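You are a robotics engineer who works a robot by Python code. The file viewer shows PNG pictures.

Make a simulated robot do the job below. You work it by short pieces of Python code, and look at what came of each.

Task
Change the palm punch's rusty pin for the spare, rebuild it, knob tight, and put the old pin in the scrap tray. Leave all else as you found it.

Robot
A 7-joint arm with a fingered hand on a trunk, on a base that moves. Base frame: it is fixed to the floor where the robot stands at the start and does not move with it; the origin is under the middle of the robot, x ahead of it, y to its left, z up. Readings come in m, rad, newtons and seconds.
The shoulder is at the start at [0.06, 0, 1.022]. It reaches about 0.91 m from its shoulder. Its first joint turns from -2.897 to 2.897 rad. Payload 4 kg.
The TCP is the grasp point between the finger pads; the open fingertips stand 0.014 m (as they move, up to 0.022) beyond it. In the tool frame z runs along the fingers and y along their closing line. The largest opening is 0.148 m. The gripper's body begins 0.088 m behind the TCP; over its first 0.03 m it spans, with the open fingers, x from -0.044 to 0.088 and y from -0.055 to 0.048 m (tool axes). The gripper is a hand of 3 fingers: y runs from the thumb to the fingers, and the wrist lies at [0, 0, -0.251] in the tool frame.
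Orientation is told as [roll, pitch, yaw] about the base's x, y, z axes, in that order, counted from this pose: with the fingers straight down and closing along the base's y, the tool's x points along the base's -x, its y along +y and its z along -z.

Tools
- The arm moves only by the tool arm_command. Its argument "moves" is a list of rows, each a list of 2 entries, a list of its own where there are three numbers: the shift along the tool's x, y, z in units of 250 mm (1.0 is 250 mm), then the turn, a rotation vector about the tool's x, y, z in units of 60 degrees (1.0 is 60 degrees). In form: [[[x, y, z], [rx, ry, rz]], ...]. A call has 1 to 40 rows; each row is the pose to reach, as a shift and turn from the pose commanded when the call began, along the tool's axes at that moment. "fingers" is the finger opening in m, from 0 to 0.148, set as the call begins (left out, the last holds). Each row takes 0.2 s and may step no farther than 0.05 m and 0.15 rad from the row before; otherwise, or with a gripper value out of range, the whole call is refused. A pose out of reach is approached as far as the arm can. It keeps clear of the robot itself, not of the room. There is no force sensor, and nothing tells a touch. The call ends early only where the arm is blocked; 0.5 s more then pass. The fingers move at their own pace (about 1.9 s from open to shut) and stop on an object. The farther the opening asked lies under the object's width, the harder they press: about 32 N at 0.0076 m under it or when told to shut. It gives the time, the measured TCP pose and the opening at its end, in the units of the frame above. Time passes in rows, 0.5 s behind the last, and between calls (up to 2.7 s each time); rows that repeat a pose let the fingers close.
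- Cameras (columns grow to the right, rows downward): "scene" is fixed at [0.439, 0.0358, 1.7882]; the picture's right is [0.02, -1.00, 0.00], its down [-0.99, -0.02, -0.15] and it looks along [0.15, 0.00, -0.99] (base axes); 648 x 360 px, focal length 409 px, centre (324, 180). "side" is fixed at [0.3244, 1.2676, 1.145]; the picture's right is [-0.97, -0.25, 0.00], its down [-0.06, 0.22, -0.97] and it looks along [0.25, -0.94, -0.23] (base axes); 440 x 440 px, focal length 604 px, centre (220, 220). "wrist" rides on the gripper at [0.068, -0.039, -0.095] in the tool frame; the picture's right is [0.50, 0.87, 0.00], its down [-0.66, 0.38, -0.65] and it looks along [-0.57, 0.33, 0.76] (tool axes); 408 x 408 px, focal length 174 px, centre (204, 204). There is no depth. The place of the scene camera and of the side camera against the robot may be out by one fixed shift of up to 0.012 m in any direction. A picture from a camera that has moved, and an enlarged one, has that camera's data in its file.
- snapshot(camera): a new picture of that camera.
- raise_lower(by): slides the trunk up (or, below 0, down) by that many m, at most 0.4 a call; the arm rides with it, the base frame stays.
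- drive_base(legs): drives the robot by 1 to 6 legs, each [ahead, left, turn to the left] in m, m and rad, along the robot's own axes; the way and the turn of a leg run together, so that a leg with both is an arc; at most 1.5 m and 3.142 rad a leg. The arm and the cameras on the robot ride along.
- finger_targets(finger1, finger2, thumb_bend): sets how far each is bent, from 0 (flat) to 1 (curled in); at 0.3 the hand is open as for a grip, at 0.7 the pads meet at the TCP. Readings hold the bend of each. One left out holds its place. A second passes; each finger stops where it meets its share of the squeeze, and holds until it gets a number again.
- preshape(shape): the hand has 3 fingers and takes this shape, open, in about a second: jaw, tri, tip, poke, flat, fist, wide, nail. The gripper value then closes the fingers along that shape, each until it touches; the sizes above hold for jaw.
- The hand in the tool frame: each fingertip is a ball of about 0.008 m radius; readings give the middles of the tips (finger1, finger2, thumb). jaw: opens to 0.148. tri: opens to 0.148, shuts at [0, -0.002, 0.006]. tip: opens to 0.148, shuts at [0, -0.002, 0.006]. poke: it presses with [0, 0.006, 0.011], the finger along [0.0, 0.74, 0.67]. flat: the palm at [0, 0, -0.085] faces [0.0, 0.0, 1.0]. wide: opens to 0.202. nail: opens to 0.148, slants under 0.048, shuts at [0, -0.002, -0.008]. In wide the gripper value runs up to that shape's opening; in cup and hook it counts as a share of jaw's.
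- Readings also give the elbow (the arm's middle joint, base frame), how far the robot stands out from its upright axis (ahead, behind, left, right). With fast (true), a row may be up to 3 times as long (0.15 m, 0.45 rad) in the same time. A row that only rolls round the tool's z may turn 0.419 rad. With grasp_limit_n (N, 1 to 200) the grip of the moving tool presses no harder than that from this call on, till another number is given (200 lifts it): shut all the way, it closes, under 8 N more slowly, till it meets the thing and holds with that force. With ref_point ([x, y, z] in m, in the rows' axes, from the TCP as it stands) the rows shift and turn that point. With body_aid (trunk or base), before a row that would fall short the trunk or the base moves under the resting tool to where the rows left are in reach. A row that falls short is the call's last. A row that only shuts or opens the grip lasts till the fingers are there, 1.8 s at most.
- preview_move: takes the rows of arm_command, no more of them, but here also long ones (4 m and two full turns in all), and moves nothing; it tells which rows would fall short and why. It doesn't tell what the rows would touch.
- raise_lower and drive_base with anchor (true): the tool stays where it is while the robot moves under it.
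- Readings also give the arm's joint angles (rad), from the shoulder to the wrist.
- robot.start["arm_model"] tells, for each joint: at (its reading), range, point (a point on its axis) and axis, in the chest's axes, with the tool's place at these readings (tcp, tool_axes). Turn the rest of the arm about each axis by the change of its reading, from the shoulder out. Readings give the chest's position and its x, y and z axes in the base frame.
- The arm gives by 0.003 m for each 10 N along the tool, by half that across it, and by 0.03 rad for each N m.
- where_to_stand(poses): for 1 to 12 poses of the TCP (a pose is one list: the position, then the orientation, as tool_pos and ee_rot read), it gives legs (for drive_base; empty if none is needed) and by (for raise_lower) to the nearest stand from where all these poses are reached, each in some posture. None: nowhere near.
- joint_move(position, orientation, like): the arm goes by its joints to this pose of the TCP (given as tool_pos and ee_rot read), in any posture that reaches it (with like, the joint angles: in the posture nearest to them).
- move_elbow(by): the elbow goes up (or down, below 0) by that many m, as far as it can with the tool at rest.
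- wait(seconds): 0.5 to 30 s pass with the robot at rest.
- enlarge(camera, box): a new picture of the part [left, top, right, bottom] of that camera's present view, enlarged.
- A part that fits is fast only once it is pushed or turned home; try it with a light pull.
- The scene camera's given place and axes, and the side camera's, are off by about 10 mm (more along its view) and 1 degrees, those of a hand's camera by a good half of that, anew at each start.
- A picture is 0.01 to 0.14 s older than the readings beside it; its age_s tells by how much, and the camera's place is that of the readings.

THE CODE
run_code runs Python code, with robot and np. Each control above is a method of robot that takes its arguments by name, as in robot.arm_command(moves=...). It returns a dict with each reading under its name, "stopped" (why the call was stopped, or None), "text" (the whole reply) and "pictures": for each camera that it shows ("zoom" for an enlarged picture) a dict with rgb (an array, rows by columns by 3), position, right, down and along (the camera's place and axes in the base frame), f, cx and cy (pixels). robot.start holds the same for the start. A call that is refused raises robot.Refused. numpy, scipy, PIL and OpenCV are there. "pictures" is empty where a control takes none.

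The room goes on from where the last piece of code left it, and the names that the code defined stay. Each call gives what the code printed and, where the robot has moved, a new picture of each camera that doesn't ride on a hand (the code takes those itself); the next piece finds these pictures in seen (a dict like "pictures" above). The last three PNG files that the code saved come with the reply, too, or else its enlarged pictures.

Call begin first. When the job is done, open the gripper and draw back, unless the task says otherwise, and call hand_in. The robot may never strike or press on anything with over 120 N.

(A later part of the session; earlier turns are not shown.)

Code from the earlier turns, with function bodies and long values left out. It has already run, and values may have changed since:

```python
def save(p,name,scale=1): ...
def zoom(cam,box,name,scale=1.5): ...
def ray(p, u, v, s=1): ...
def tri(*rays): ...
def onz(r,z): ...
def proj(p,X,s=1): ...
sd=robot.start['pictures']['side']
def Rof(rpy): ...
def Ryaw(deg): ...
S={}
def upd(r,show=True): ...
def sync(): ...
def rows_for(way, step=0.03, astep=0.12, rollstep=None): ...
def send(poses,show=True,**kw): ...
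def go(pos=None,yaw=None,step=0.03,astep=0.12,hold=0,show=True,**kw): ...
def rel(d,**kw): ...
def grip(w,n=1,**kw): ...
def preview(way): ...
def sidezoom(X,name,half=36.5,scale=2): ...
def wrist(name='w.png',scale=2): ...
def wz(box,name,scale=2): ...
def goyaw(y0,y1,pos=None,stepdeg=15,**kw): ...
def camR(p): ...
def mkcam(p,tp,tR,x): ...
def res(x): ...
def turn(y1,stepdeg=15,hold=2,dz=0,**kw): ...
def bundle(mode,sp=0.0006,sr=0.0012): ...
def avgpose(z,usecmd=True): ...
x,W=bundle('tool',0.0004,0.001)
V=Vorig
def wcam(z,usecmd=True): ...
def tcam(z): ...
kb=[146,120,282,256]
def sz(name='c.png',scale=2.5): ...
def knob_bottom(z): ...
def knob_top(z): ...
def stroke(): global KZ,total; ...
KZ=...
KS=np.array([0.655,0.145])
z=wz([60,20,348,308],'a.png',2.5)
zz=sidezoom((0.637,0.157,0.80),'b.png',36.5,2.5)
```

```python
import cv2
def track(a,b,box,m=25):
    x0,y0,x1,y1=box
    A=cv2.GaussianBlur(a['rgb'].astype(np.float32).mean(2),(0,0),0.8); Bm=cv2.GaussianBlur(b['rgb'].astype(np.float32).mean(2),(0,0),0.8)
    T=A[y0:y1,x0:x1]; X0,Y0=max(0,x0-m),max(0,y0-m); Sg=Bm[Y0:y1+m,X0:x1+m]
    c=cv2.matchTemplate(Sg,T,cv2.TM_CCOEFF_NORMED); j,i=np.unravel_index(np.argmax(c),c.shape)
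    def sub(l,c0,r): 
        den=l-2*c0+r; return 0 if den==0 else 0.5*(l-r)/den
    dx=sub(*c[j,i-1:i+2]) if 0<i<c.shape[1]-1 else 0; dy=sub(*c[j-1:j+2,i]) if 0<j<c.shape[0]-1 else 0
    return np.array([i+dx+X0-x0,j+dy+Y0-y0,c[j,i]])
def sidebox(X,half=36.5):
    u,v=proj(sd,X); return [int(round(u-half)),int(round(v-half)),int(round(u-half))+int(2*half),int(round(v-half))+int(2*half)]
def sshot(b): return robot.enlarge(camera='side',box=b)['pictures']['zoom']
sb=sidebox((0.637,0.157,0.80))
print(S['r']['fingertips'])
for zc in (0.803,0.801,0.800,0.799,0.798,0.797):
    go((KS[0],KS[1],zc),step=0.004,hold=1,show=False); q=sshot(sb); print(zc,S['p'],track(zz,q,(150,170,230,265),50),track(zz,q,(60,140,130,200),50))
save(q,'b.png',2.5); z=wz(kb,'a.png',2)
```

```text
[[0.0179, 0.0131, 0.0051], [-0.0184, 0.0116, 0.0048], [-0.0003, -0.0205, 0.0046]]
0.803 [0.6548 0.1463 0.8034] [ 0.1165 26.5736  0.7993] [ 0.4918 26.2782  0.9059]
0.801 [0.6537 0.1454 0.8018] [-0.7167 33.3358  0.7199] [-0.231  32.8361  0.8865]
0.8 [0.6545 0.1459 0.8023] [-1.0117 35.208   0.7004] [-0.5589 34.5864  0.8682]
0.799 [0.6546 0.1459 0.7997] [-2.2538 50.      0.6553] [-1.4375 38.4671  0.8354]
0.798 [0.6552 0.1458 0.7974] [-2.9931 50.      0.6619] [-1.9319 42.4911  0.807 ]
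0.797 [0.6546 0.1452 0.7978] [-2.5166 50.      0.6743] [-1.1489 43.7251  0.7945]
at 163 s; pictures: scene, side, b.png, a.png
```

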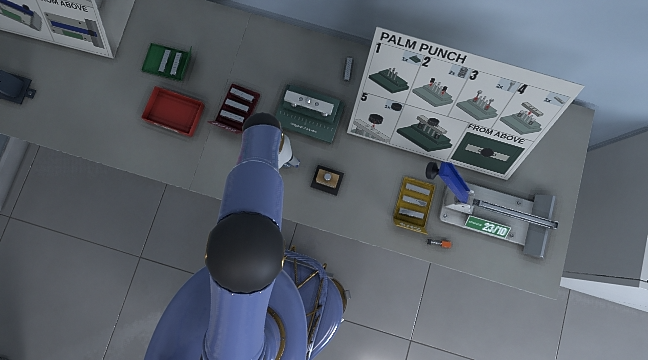

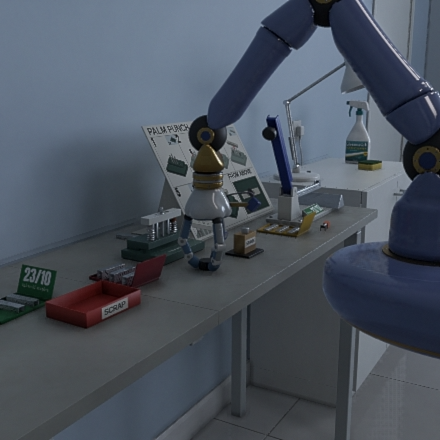

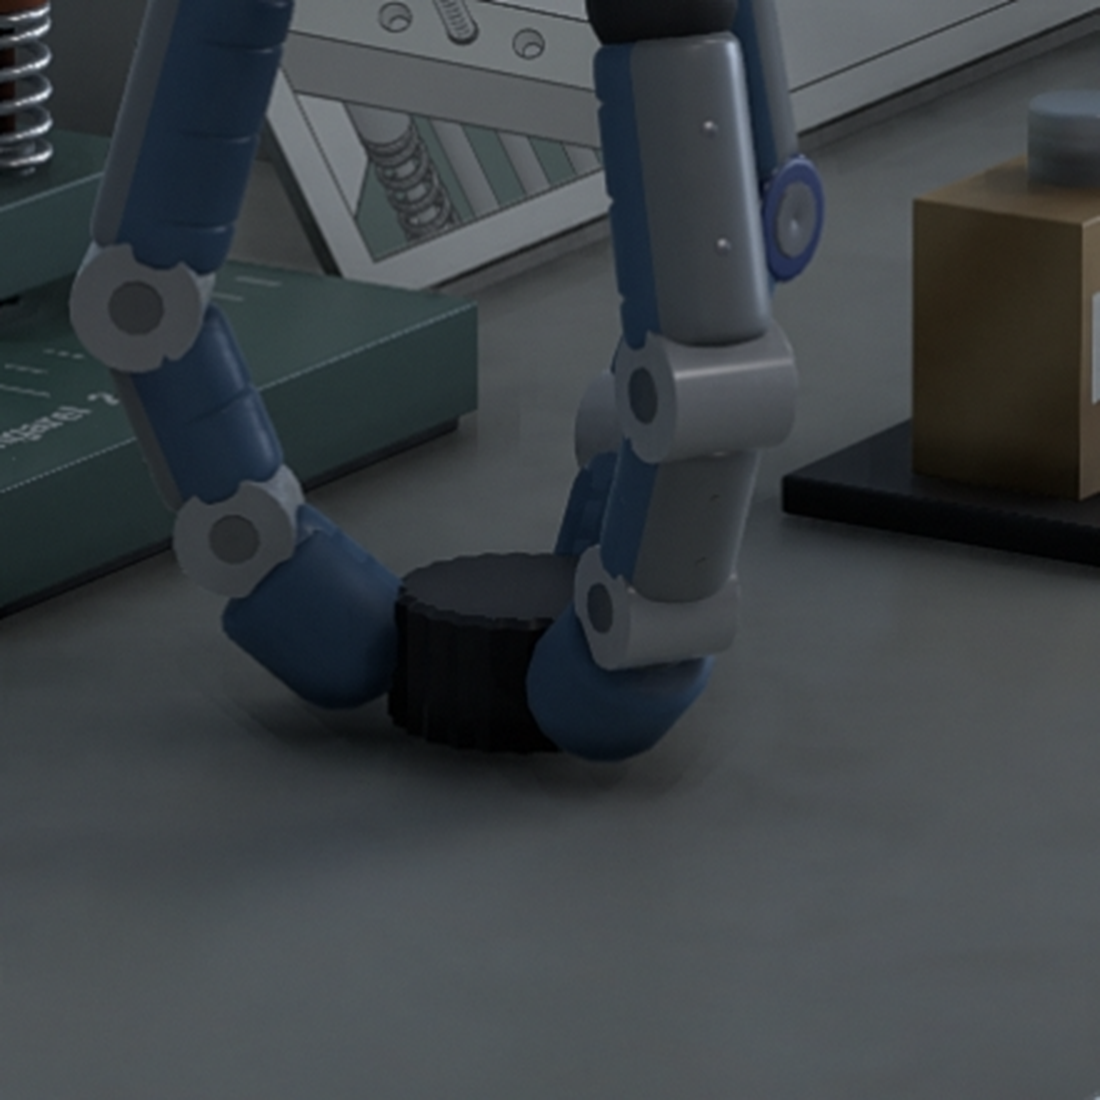

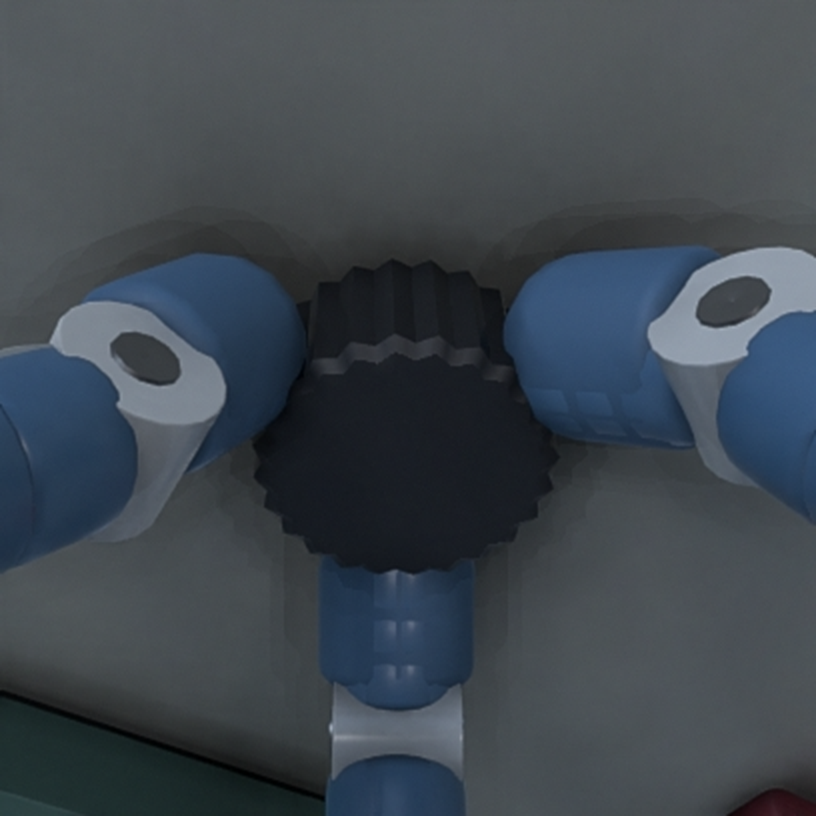

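```python
q0=q
for zc in (0.796,0.795,0.794):
    go((KS[0],KS[1],zc),step=0.004,hold=1,show=False); q=sshot(sb); print(zc,S['p'],track(q0,q,(150,215,230,305),15),track(q0,q,(70,190,125,240),15))
save(q,'b.png',2.5)
```

```text
0.796 [0.6543 0.1443 0.7969] [-0.8716  2.5831  0.9957] [-0.7143  3.133   0.9897]
0.795 [0.6543 0.1443 0.7968] [-0.9003  2.6309  0.9957] [-0.8006  3.541   0.9863]
0.794 [0.6544 0.1443 0.7965] [-0.9178  2.6695  0.9954] [-0.8331  4.0025  0.9898]
at 165 s; pictures: scene, side, b.png
```

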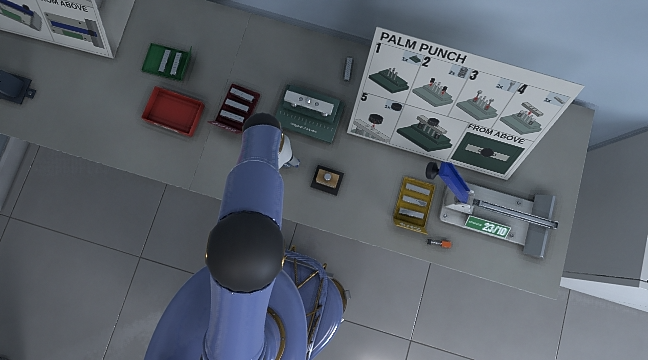

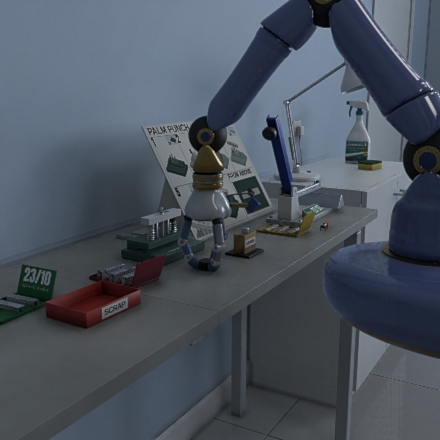

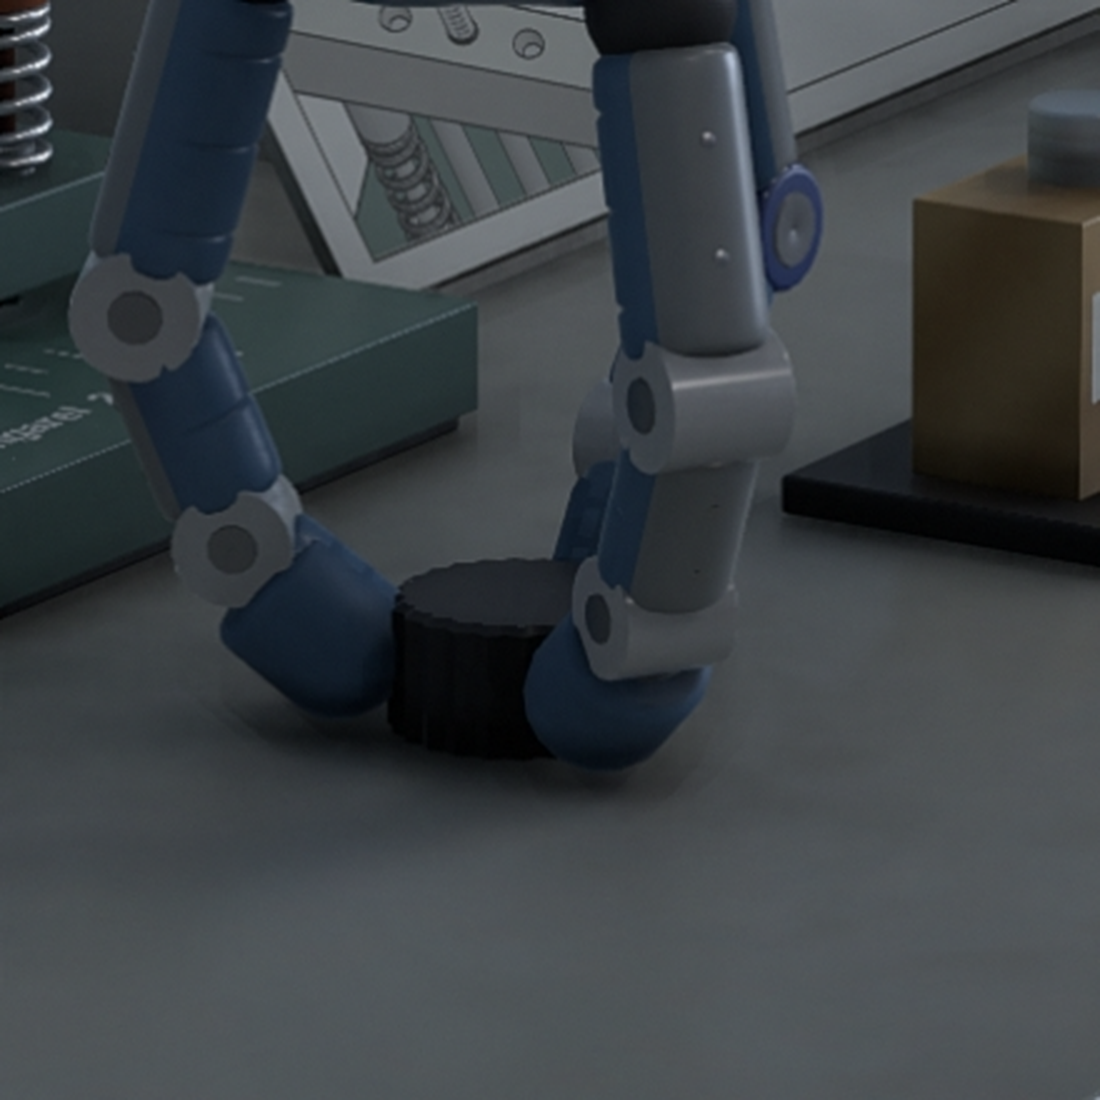

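```python
go((KS[0],KS[1],0.7962)); grip(0.05,3)
KN2=wz(kb,'c.png',2)
go((KS[0],KS[1],0.88),step=0.02)
SP=np.array([0.609,0.020])
go((SP[0],SP[1],0.875),step=0.02,hold=2)
pb=[146,90,282,226]
V[9]=wz(pb,'a.png',2.5)
turn(-137,20); V[10]=wz(pb,'b.png',2.5)
```

```text
t 165.2 pos [0.6543, 0.1443, 0.7969] rpy [  0.    -0.11 -16.9 ] w 0.0291 stop None j [0.087, 0.555, 0.323, 2.005, -0.291, 0.623, -1.107]
t 167.0 pos [0.6561, 0.1451, 0.7965] rpy [  0.    -0.11 -16.9 ] w 0.0509 stop None j [0.087, 0.557, 0.321, 2.005, -0.293, 0.621, -1.107]
t 169.1 pos [0.6556, 0.1446, 0.8812] rpy [  0.    -0.11 -16.9 ] w 0.0509 stop None j [0.148, 0.389, 0.391, 1.951, -0.197, 0.836, -1.185]
t 171.0 pos [0.607, 0.02, 0.8748] rpy [  0.    -0.11 -16.9 ] w 0.0509 stop None j [0.436, 0.351, 0.335, 2.021, -0.157, 0.792, -1.545]
t 172.7 pos [0.6101, 0.0198, 0.8747] rpy [   0.06   -0.17 -137.11] w 0.0509 stop None j [0.073, 0.339, -0.086, 2.012, 0.037, 0.792, 0.382]
at 173 s; pictures: scene, side, c.png, a.png, b.png
```

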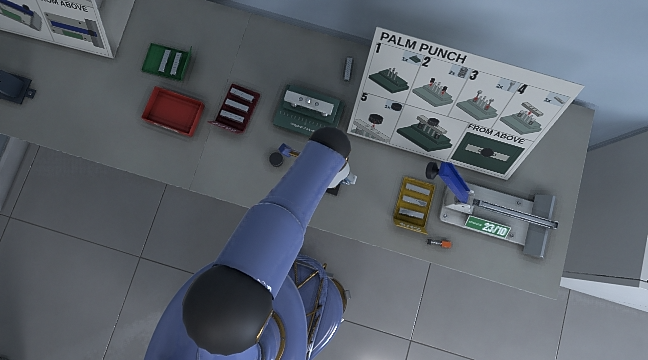

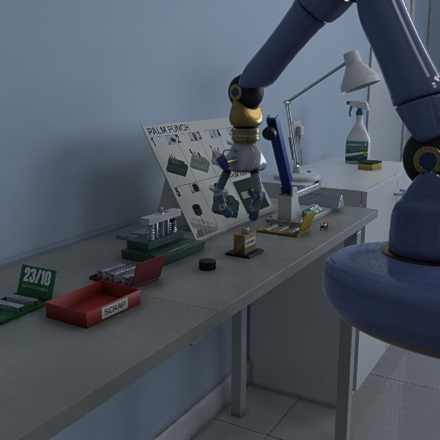

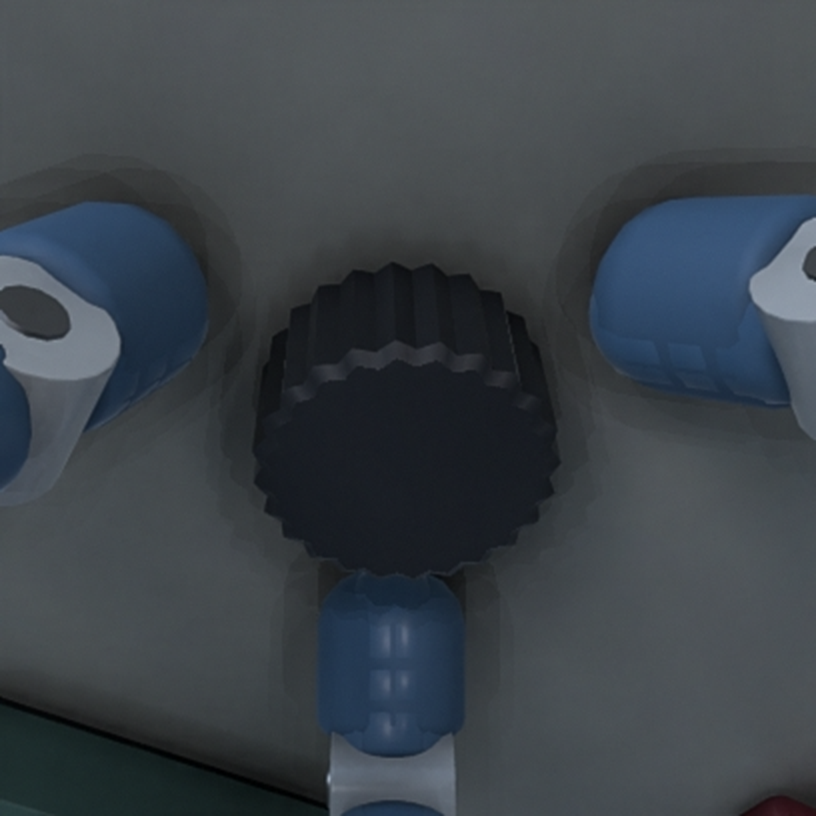

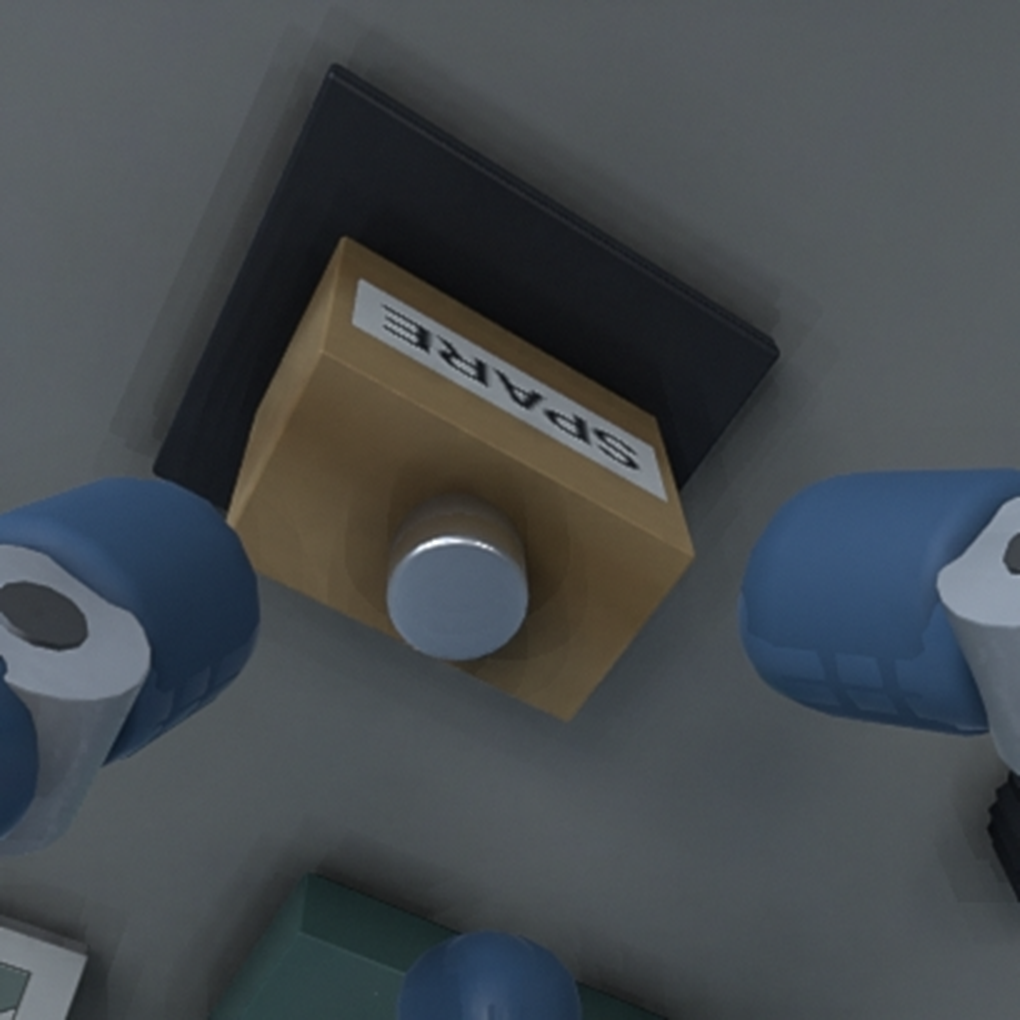

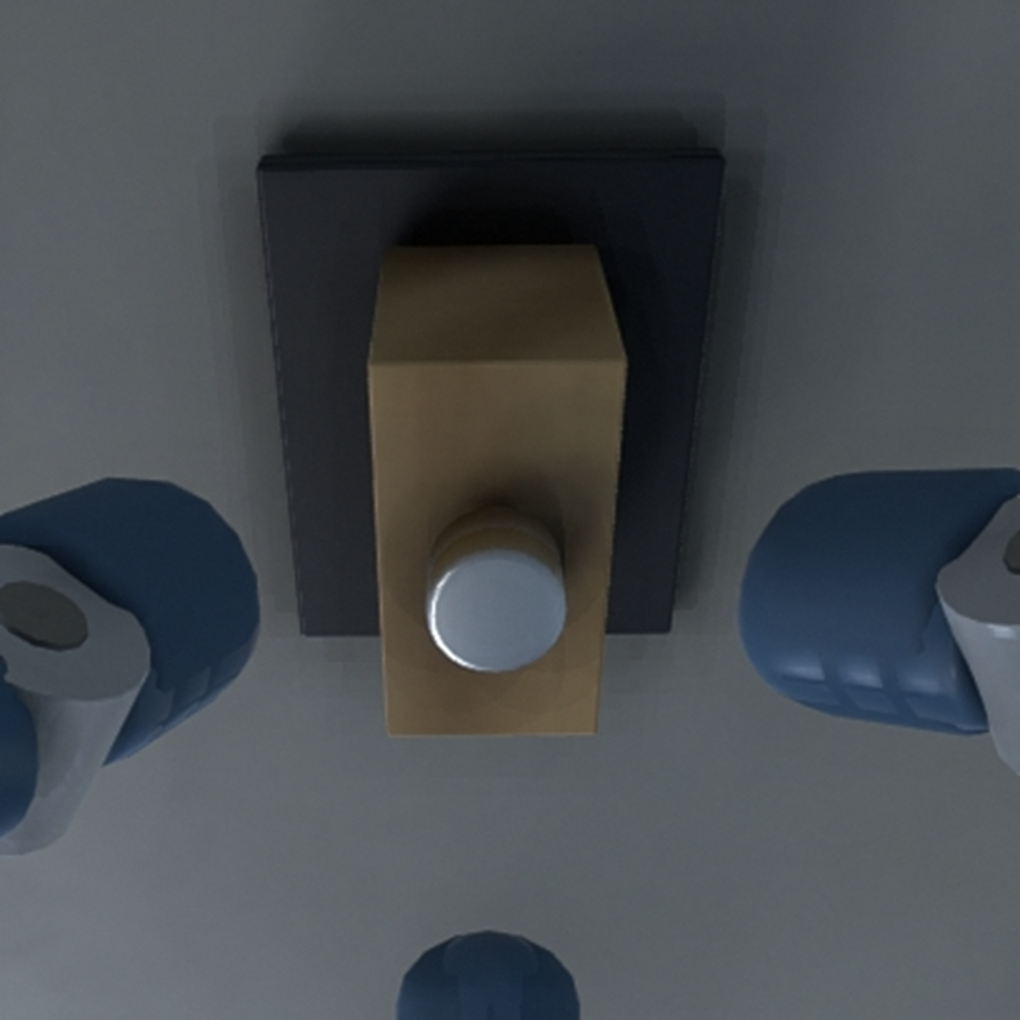

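```python
c9,c10=wcam(V[9]),wcam(V[10])
for k,a,b in [('pin',(458,599),(497,610)),('FR',(323,351),(388,735)),('FL',(693,556),(369,363)),('BL',(569,721),(627,361)),('plateFL',(779,353),(259,170))]:
    print(k,tri(ray(c9,*a,2.5),ray(c10,*b,2.5)))
TH=np.radians(-16.44); U=np.array([np.cos(TH),np.sin(TH),0]); Vv=np.array([-np.sin(TH),np.cos(TH),0]); Z=np.array([0,0,1.])
C=np.array([0.7822,0.0675,0.])
go((0.63,0.05,0.93),step=0.02,fingers=0.062)
turn(-106.44,15)
go(C+U*0.0063+Z*0.93,step=0.02)
go(C+U*0.0063+Z*0.895,step=0.01,hold=2)
bb=[102,70,306,274]
V[11]=wz(bb,'a.png',2.5); z=sz('b.png',2)
```

```text
pin (array([0.6096, 0.0175, 0.8373]), [0.0004, 0.0004])
FR (array([ 0.5891, -0.0025,  0.827 ]), [0.0005, 0.0005])
FL (array([0.6031, 0.0452, 0.827 ]), [0.0004, 0.0004])
BL (array([0.6299, 0.0375, 0.8273]), [0.0006, 0.0006])
plateFL (array([0.5906, 0.0589, 0.786 ]), [0.0007, 0.0007])
t 174.0 pos [0.6297, 0.0514, 0.929] rpy [   0.     -0.06 -136.88] w 0.0618 stop None j [-0.002, 0.272, -0.065, 1.915, 0.019, 0.956, 0.483]
t 175.0 pos [0.6298, 0.05, 0.9289] rpy [   0.06   -0.17 -106.34] w 0.0618 stop None j [0.068, 0.269, 0.012, 1.918, -0.007, 0.953, -0.026]
t 177.1 pos [0.7895, 0.0681, 0.9301] rpy [   0.     -0.17 -106.46] w 0.0618 stop None j [-0.042, 0.696, 0.031, 1.223, -0.024, 1.222, 0.103]
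t 178.3 pos [0.7877, 0.0652, 0.8946] rpy [   0.06   -0.17 -106.46] w 0.0618 stop None j [-0.038, 0.723, 0.031, 1.288, -0.026, 1.129, 0.101]
at 178 s; pictures: scene, side, a.png, b.png
```

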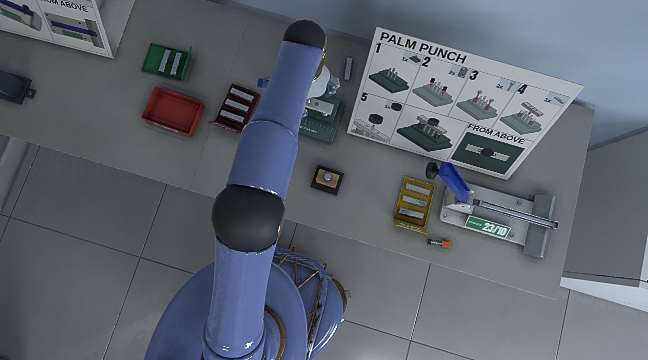

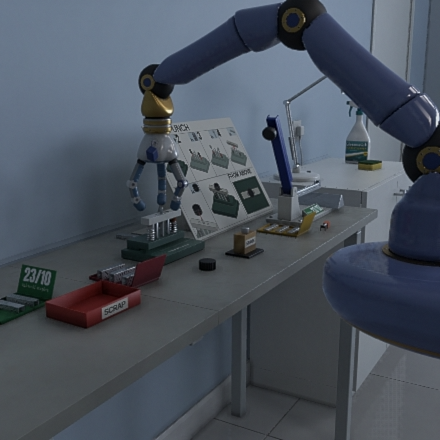

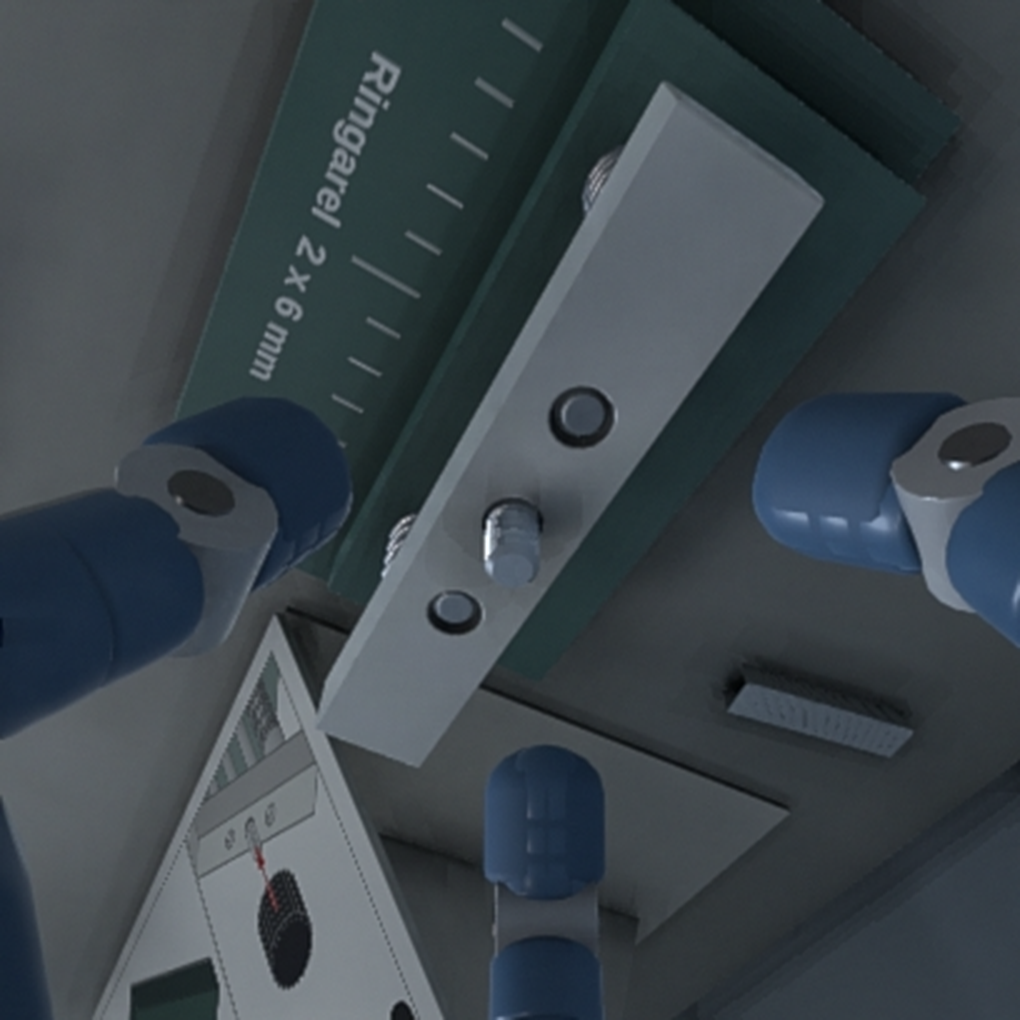

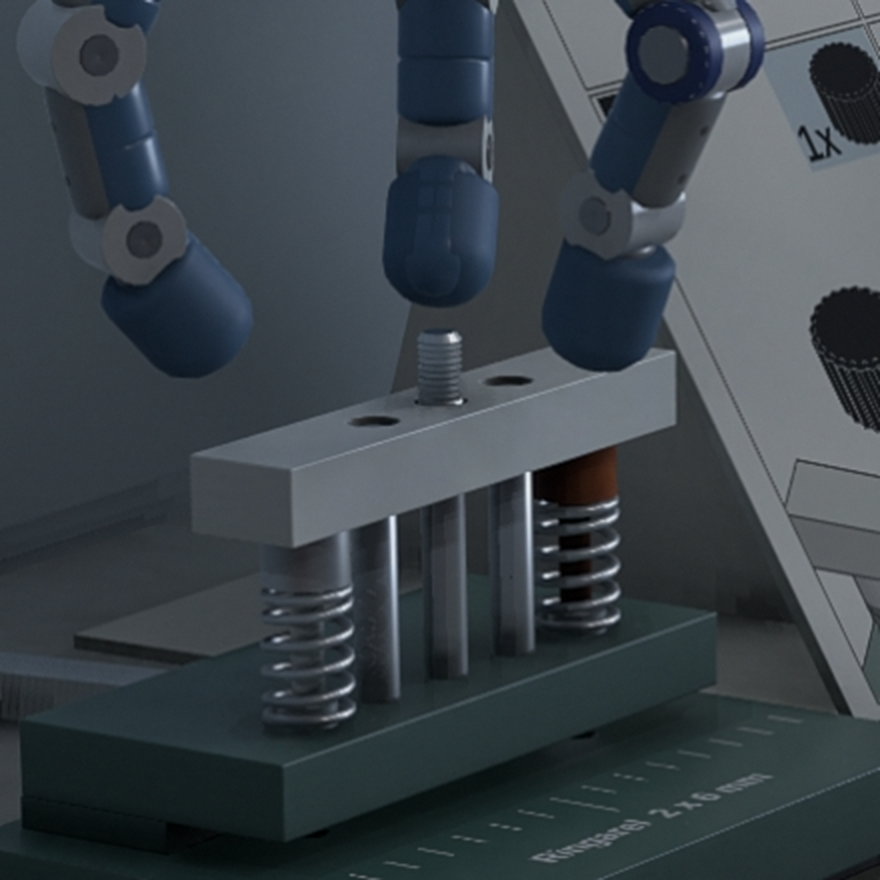

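```python
c=wcam(V[11])
for k,uv in {'barFL':(679,92),'barBL':(824,203),'barFR':(318,727),'barBR':(418,767),'holeL':(583,416),'holeR':(455,611)}.items(): print(k,onz(ray(c,*uv,2.5),0.8705),W[k])
BG=C+U*0.0063+Z*0.8718
go(BG,step=0.005,hold=2)
bb2=[84,70,324,310]
V[12]=wz(bb2,'a.png',2.5)
r=grip(0.0,4,grasp_limit_n=10); print(r['fingertips'])
V[13]=wz(bb2,'b.png',2.5); z=sz('c.png',2)
```

```text
barFL [0.7875 0.1271 0.8705] [0.7881 0.1261 0.8704]
barBL [0.8089 0.1204 0.8705] [0.8092 0.1199 0.8709]
barFR [0.7565 0.0138 0.8705] [0.7554 0.0143 0.8702]
barBR [0.777  0.0073 0.8705] [0.776  0.0082 0.8704]
holeL [0.788  0.0868 0.8705] [0.7879 0.0869 0.8704]
holeR [0.7768 0.0477 0.8705] [0.7766 0.0476 0.8699]
t 179.8 pos [0.7867, 0.0662, 0.8728] rpy [   0.06   -0.17 -106.46] w 0.0618 stop None j [-0.04, 0.75, 0.03, 1.312, -0.026, 1.079, 0.103]
t 182.1 pos [0.7888, 0.0672, 0.8721] rpy [   0.11   -0.17 -106.68] w 0.0233 stop None j [-0.04, 0.75, 0.03, 1.311, -0.026, 1.079, 0.103]
[[0.0131, 0.0102, 0.0072], [-0.0175, 0.0118, 0.0058], [0.0, -0.0246, 0.0071]]
at 182 s; pictures: scene, side, a.png, b.png, c.png
```

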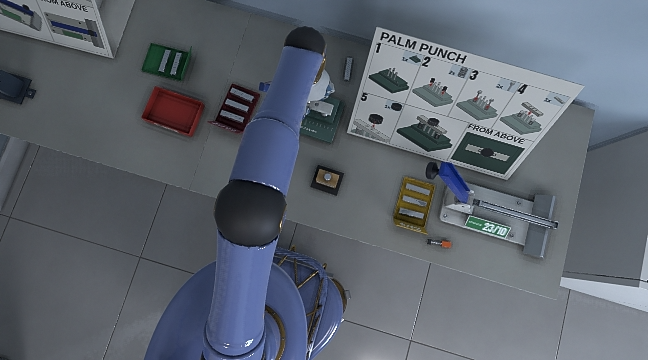

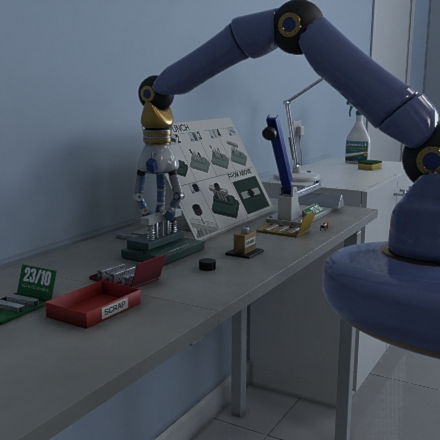

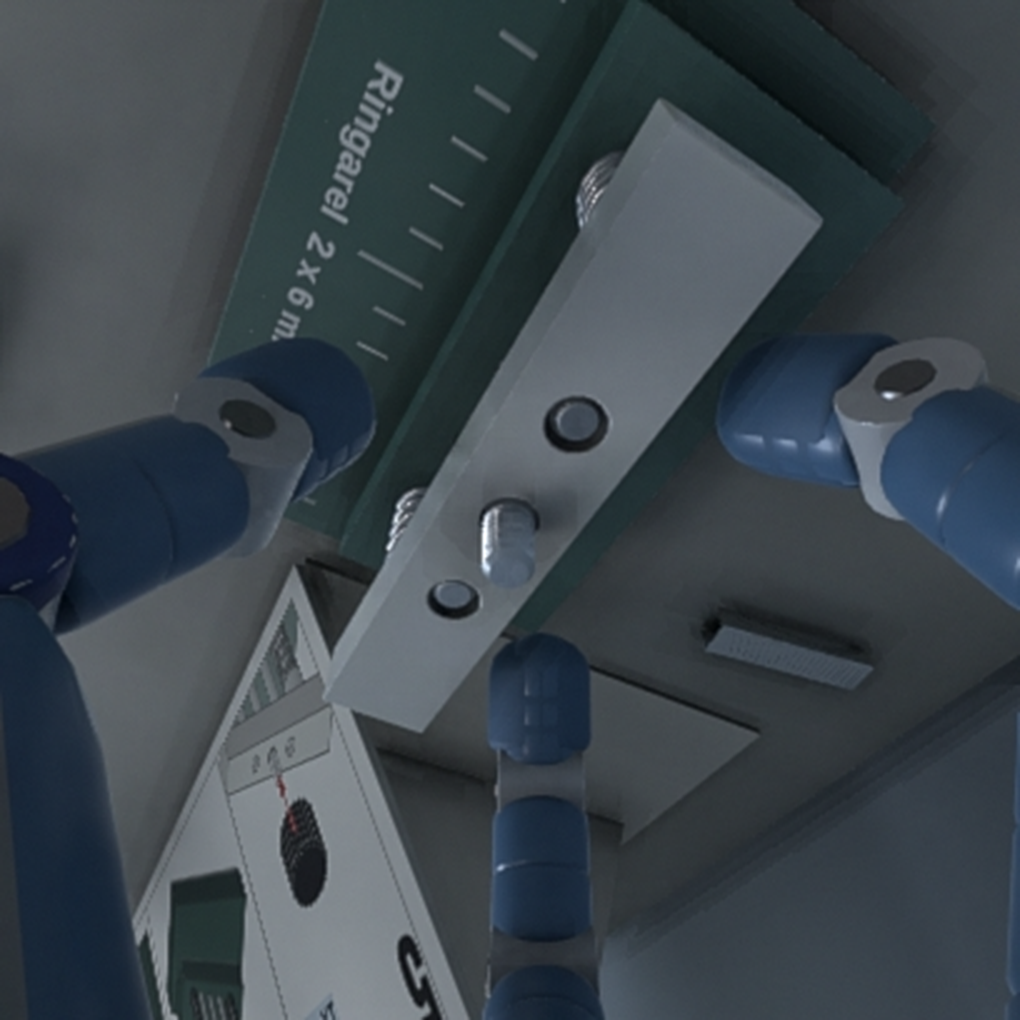

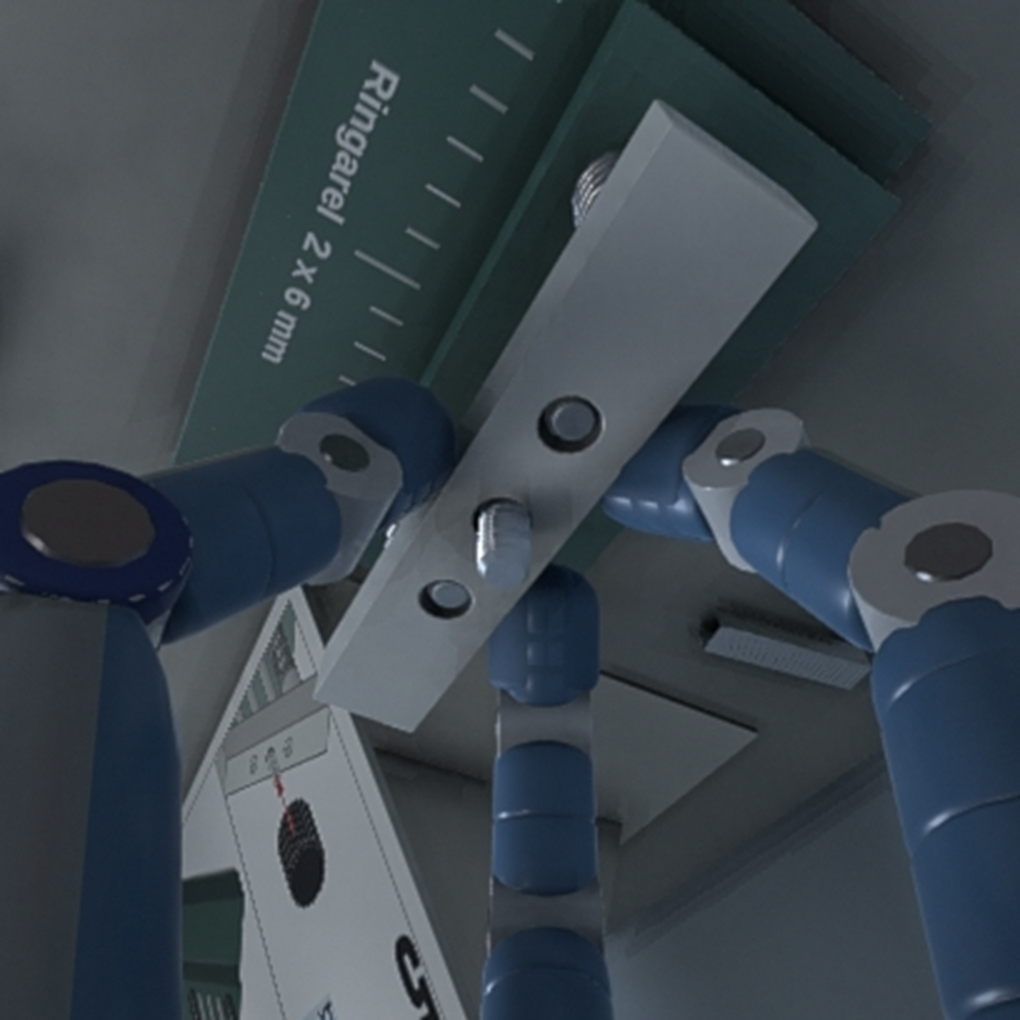

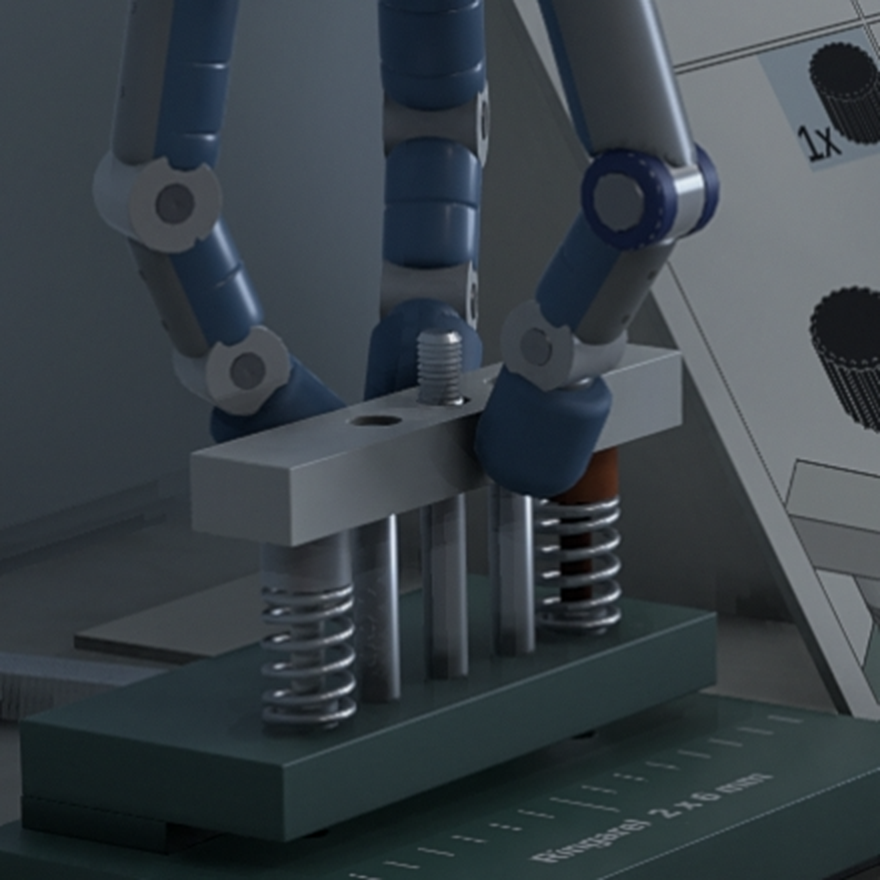

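```python
rel(U*0.0006,hold=1)
r=rel(Z*0.008,step=0.0015,hold=2); print(r['fingertips'])
V[14]=wz(bb2,'a.png',2.5); z=sz('b.png',2)
```

```text
t 183.0 pos [0.7893, 0.067, 0.8714] rpy [   0.11   -0.29 -106.57] w 0.0232 stop None j [-0.04, 0.754, 0.03, 1.306, -0.026, 1.08, 0.101]
t 184.8 pos [0.7896, 0.064, 0.8794] rpy [   0.23   -0.17 -106.57] w 0.0223 stop None j [-0.04, 0.745, 0.03, 1.295, -0.026, 1.098, 0.101]
[[0.008, 0.0081, 0.0048], [-0.0111, 0.0082, 0.0036], [-0.0002, -0.0251, 0.0066]]
at 185 s; pictures: scene, side, a.png, b.png
```

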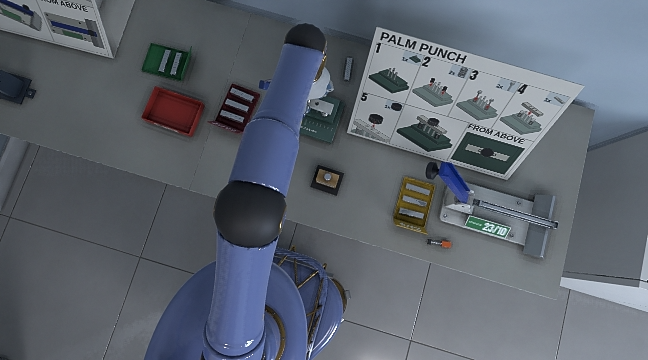

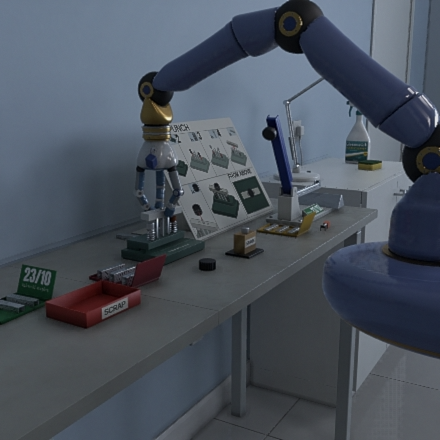

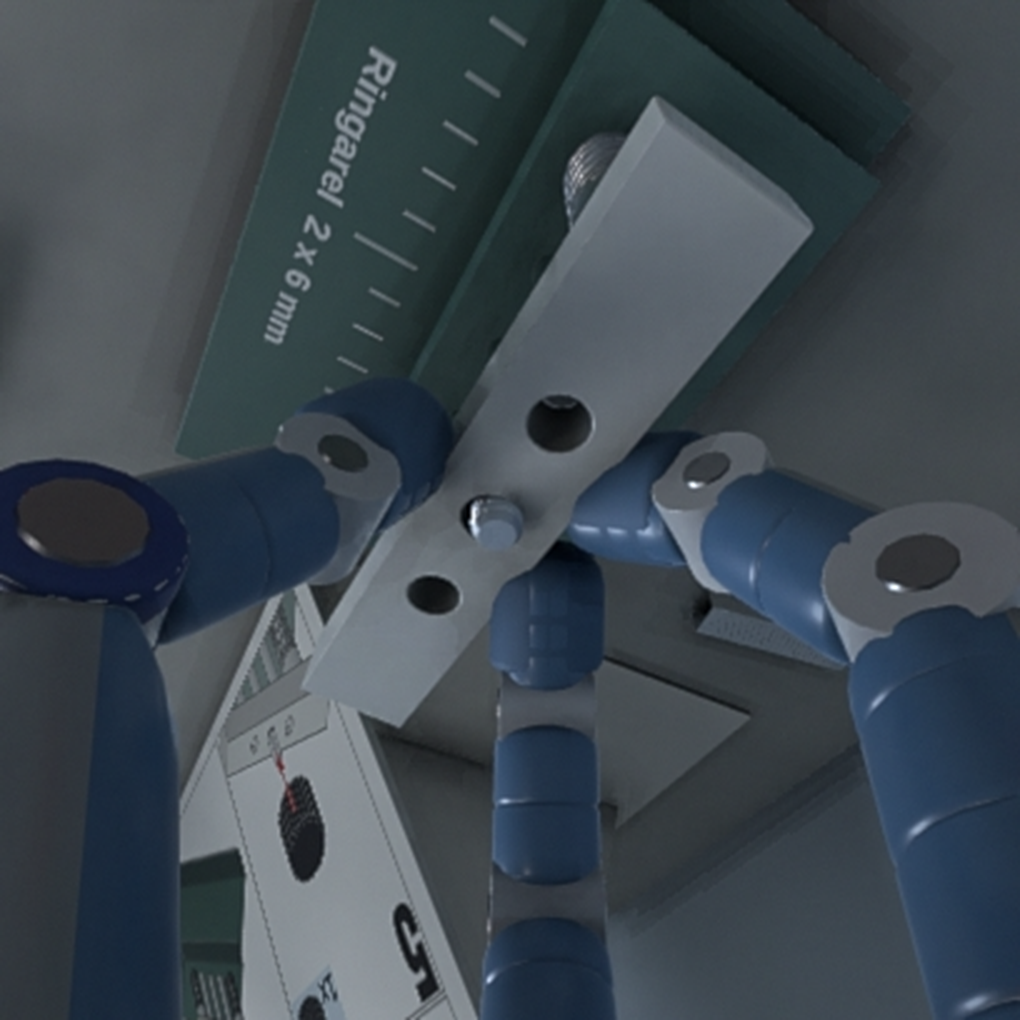

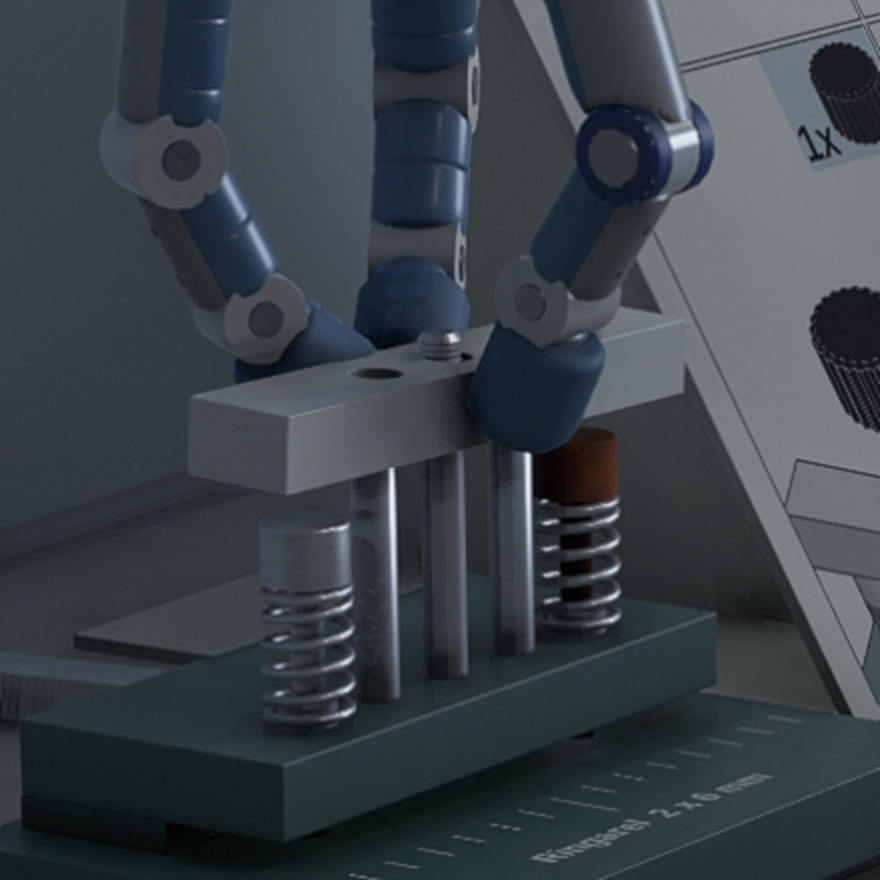

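```python
rel(U*0.001,hold=1)
r=rel(Z*0.010,step=0.002,hold=2); print(r['fingertips'])
V[15]=wz(bb2,'a.png',2)
r=rel(Z*0.016,step=0.002,hold=2); print(r['fingertips'])
V[16]=wz(bb2,'b.png',2.5); z=zoom('side',[125,172,198,245],'c.png',2.5)
```

```text
t 185.7 pos [0.7901, 0.064, 0.8792] rpy [   0.11   -0.29 -106.57] w 0.0228 stop None j [-0.04, 0.749, 0.03, 1.29, -0.026, 1.101, 0.101]
t 187.2 pos [0.791, 0.0659, 0.8891] rpy [   0.23   -0.17 -106.57] w 0.0229 stop None j [-0.038, 0.737, 0.03, 1.279, -0.024, 1.122, 0.099]
[[0.008, 0.0069, 0.0051], [-0.0107, 0.0073, 0.0036], [0.0, -0.0259, 0.0074]]
t 189.2 pos [0.7899, 0.0657, 0.9062] rpy [   0.11   -0.29 -106.57] w 0.0229 stop None j [-0.04, 0.719, 0.03, 1.258, -0.024, 1.162, 0.101]
[[0.008, 0.0069, 0.0051], [-0.0107, 0.0073, 0.0036], [0.0, -0.0259, 0.0074]]
at 189 s; pictures: scene, side, a.png, b.png, c.png
```

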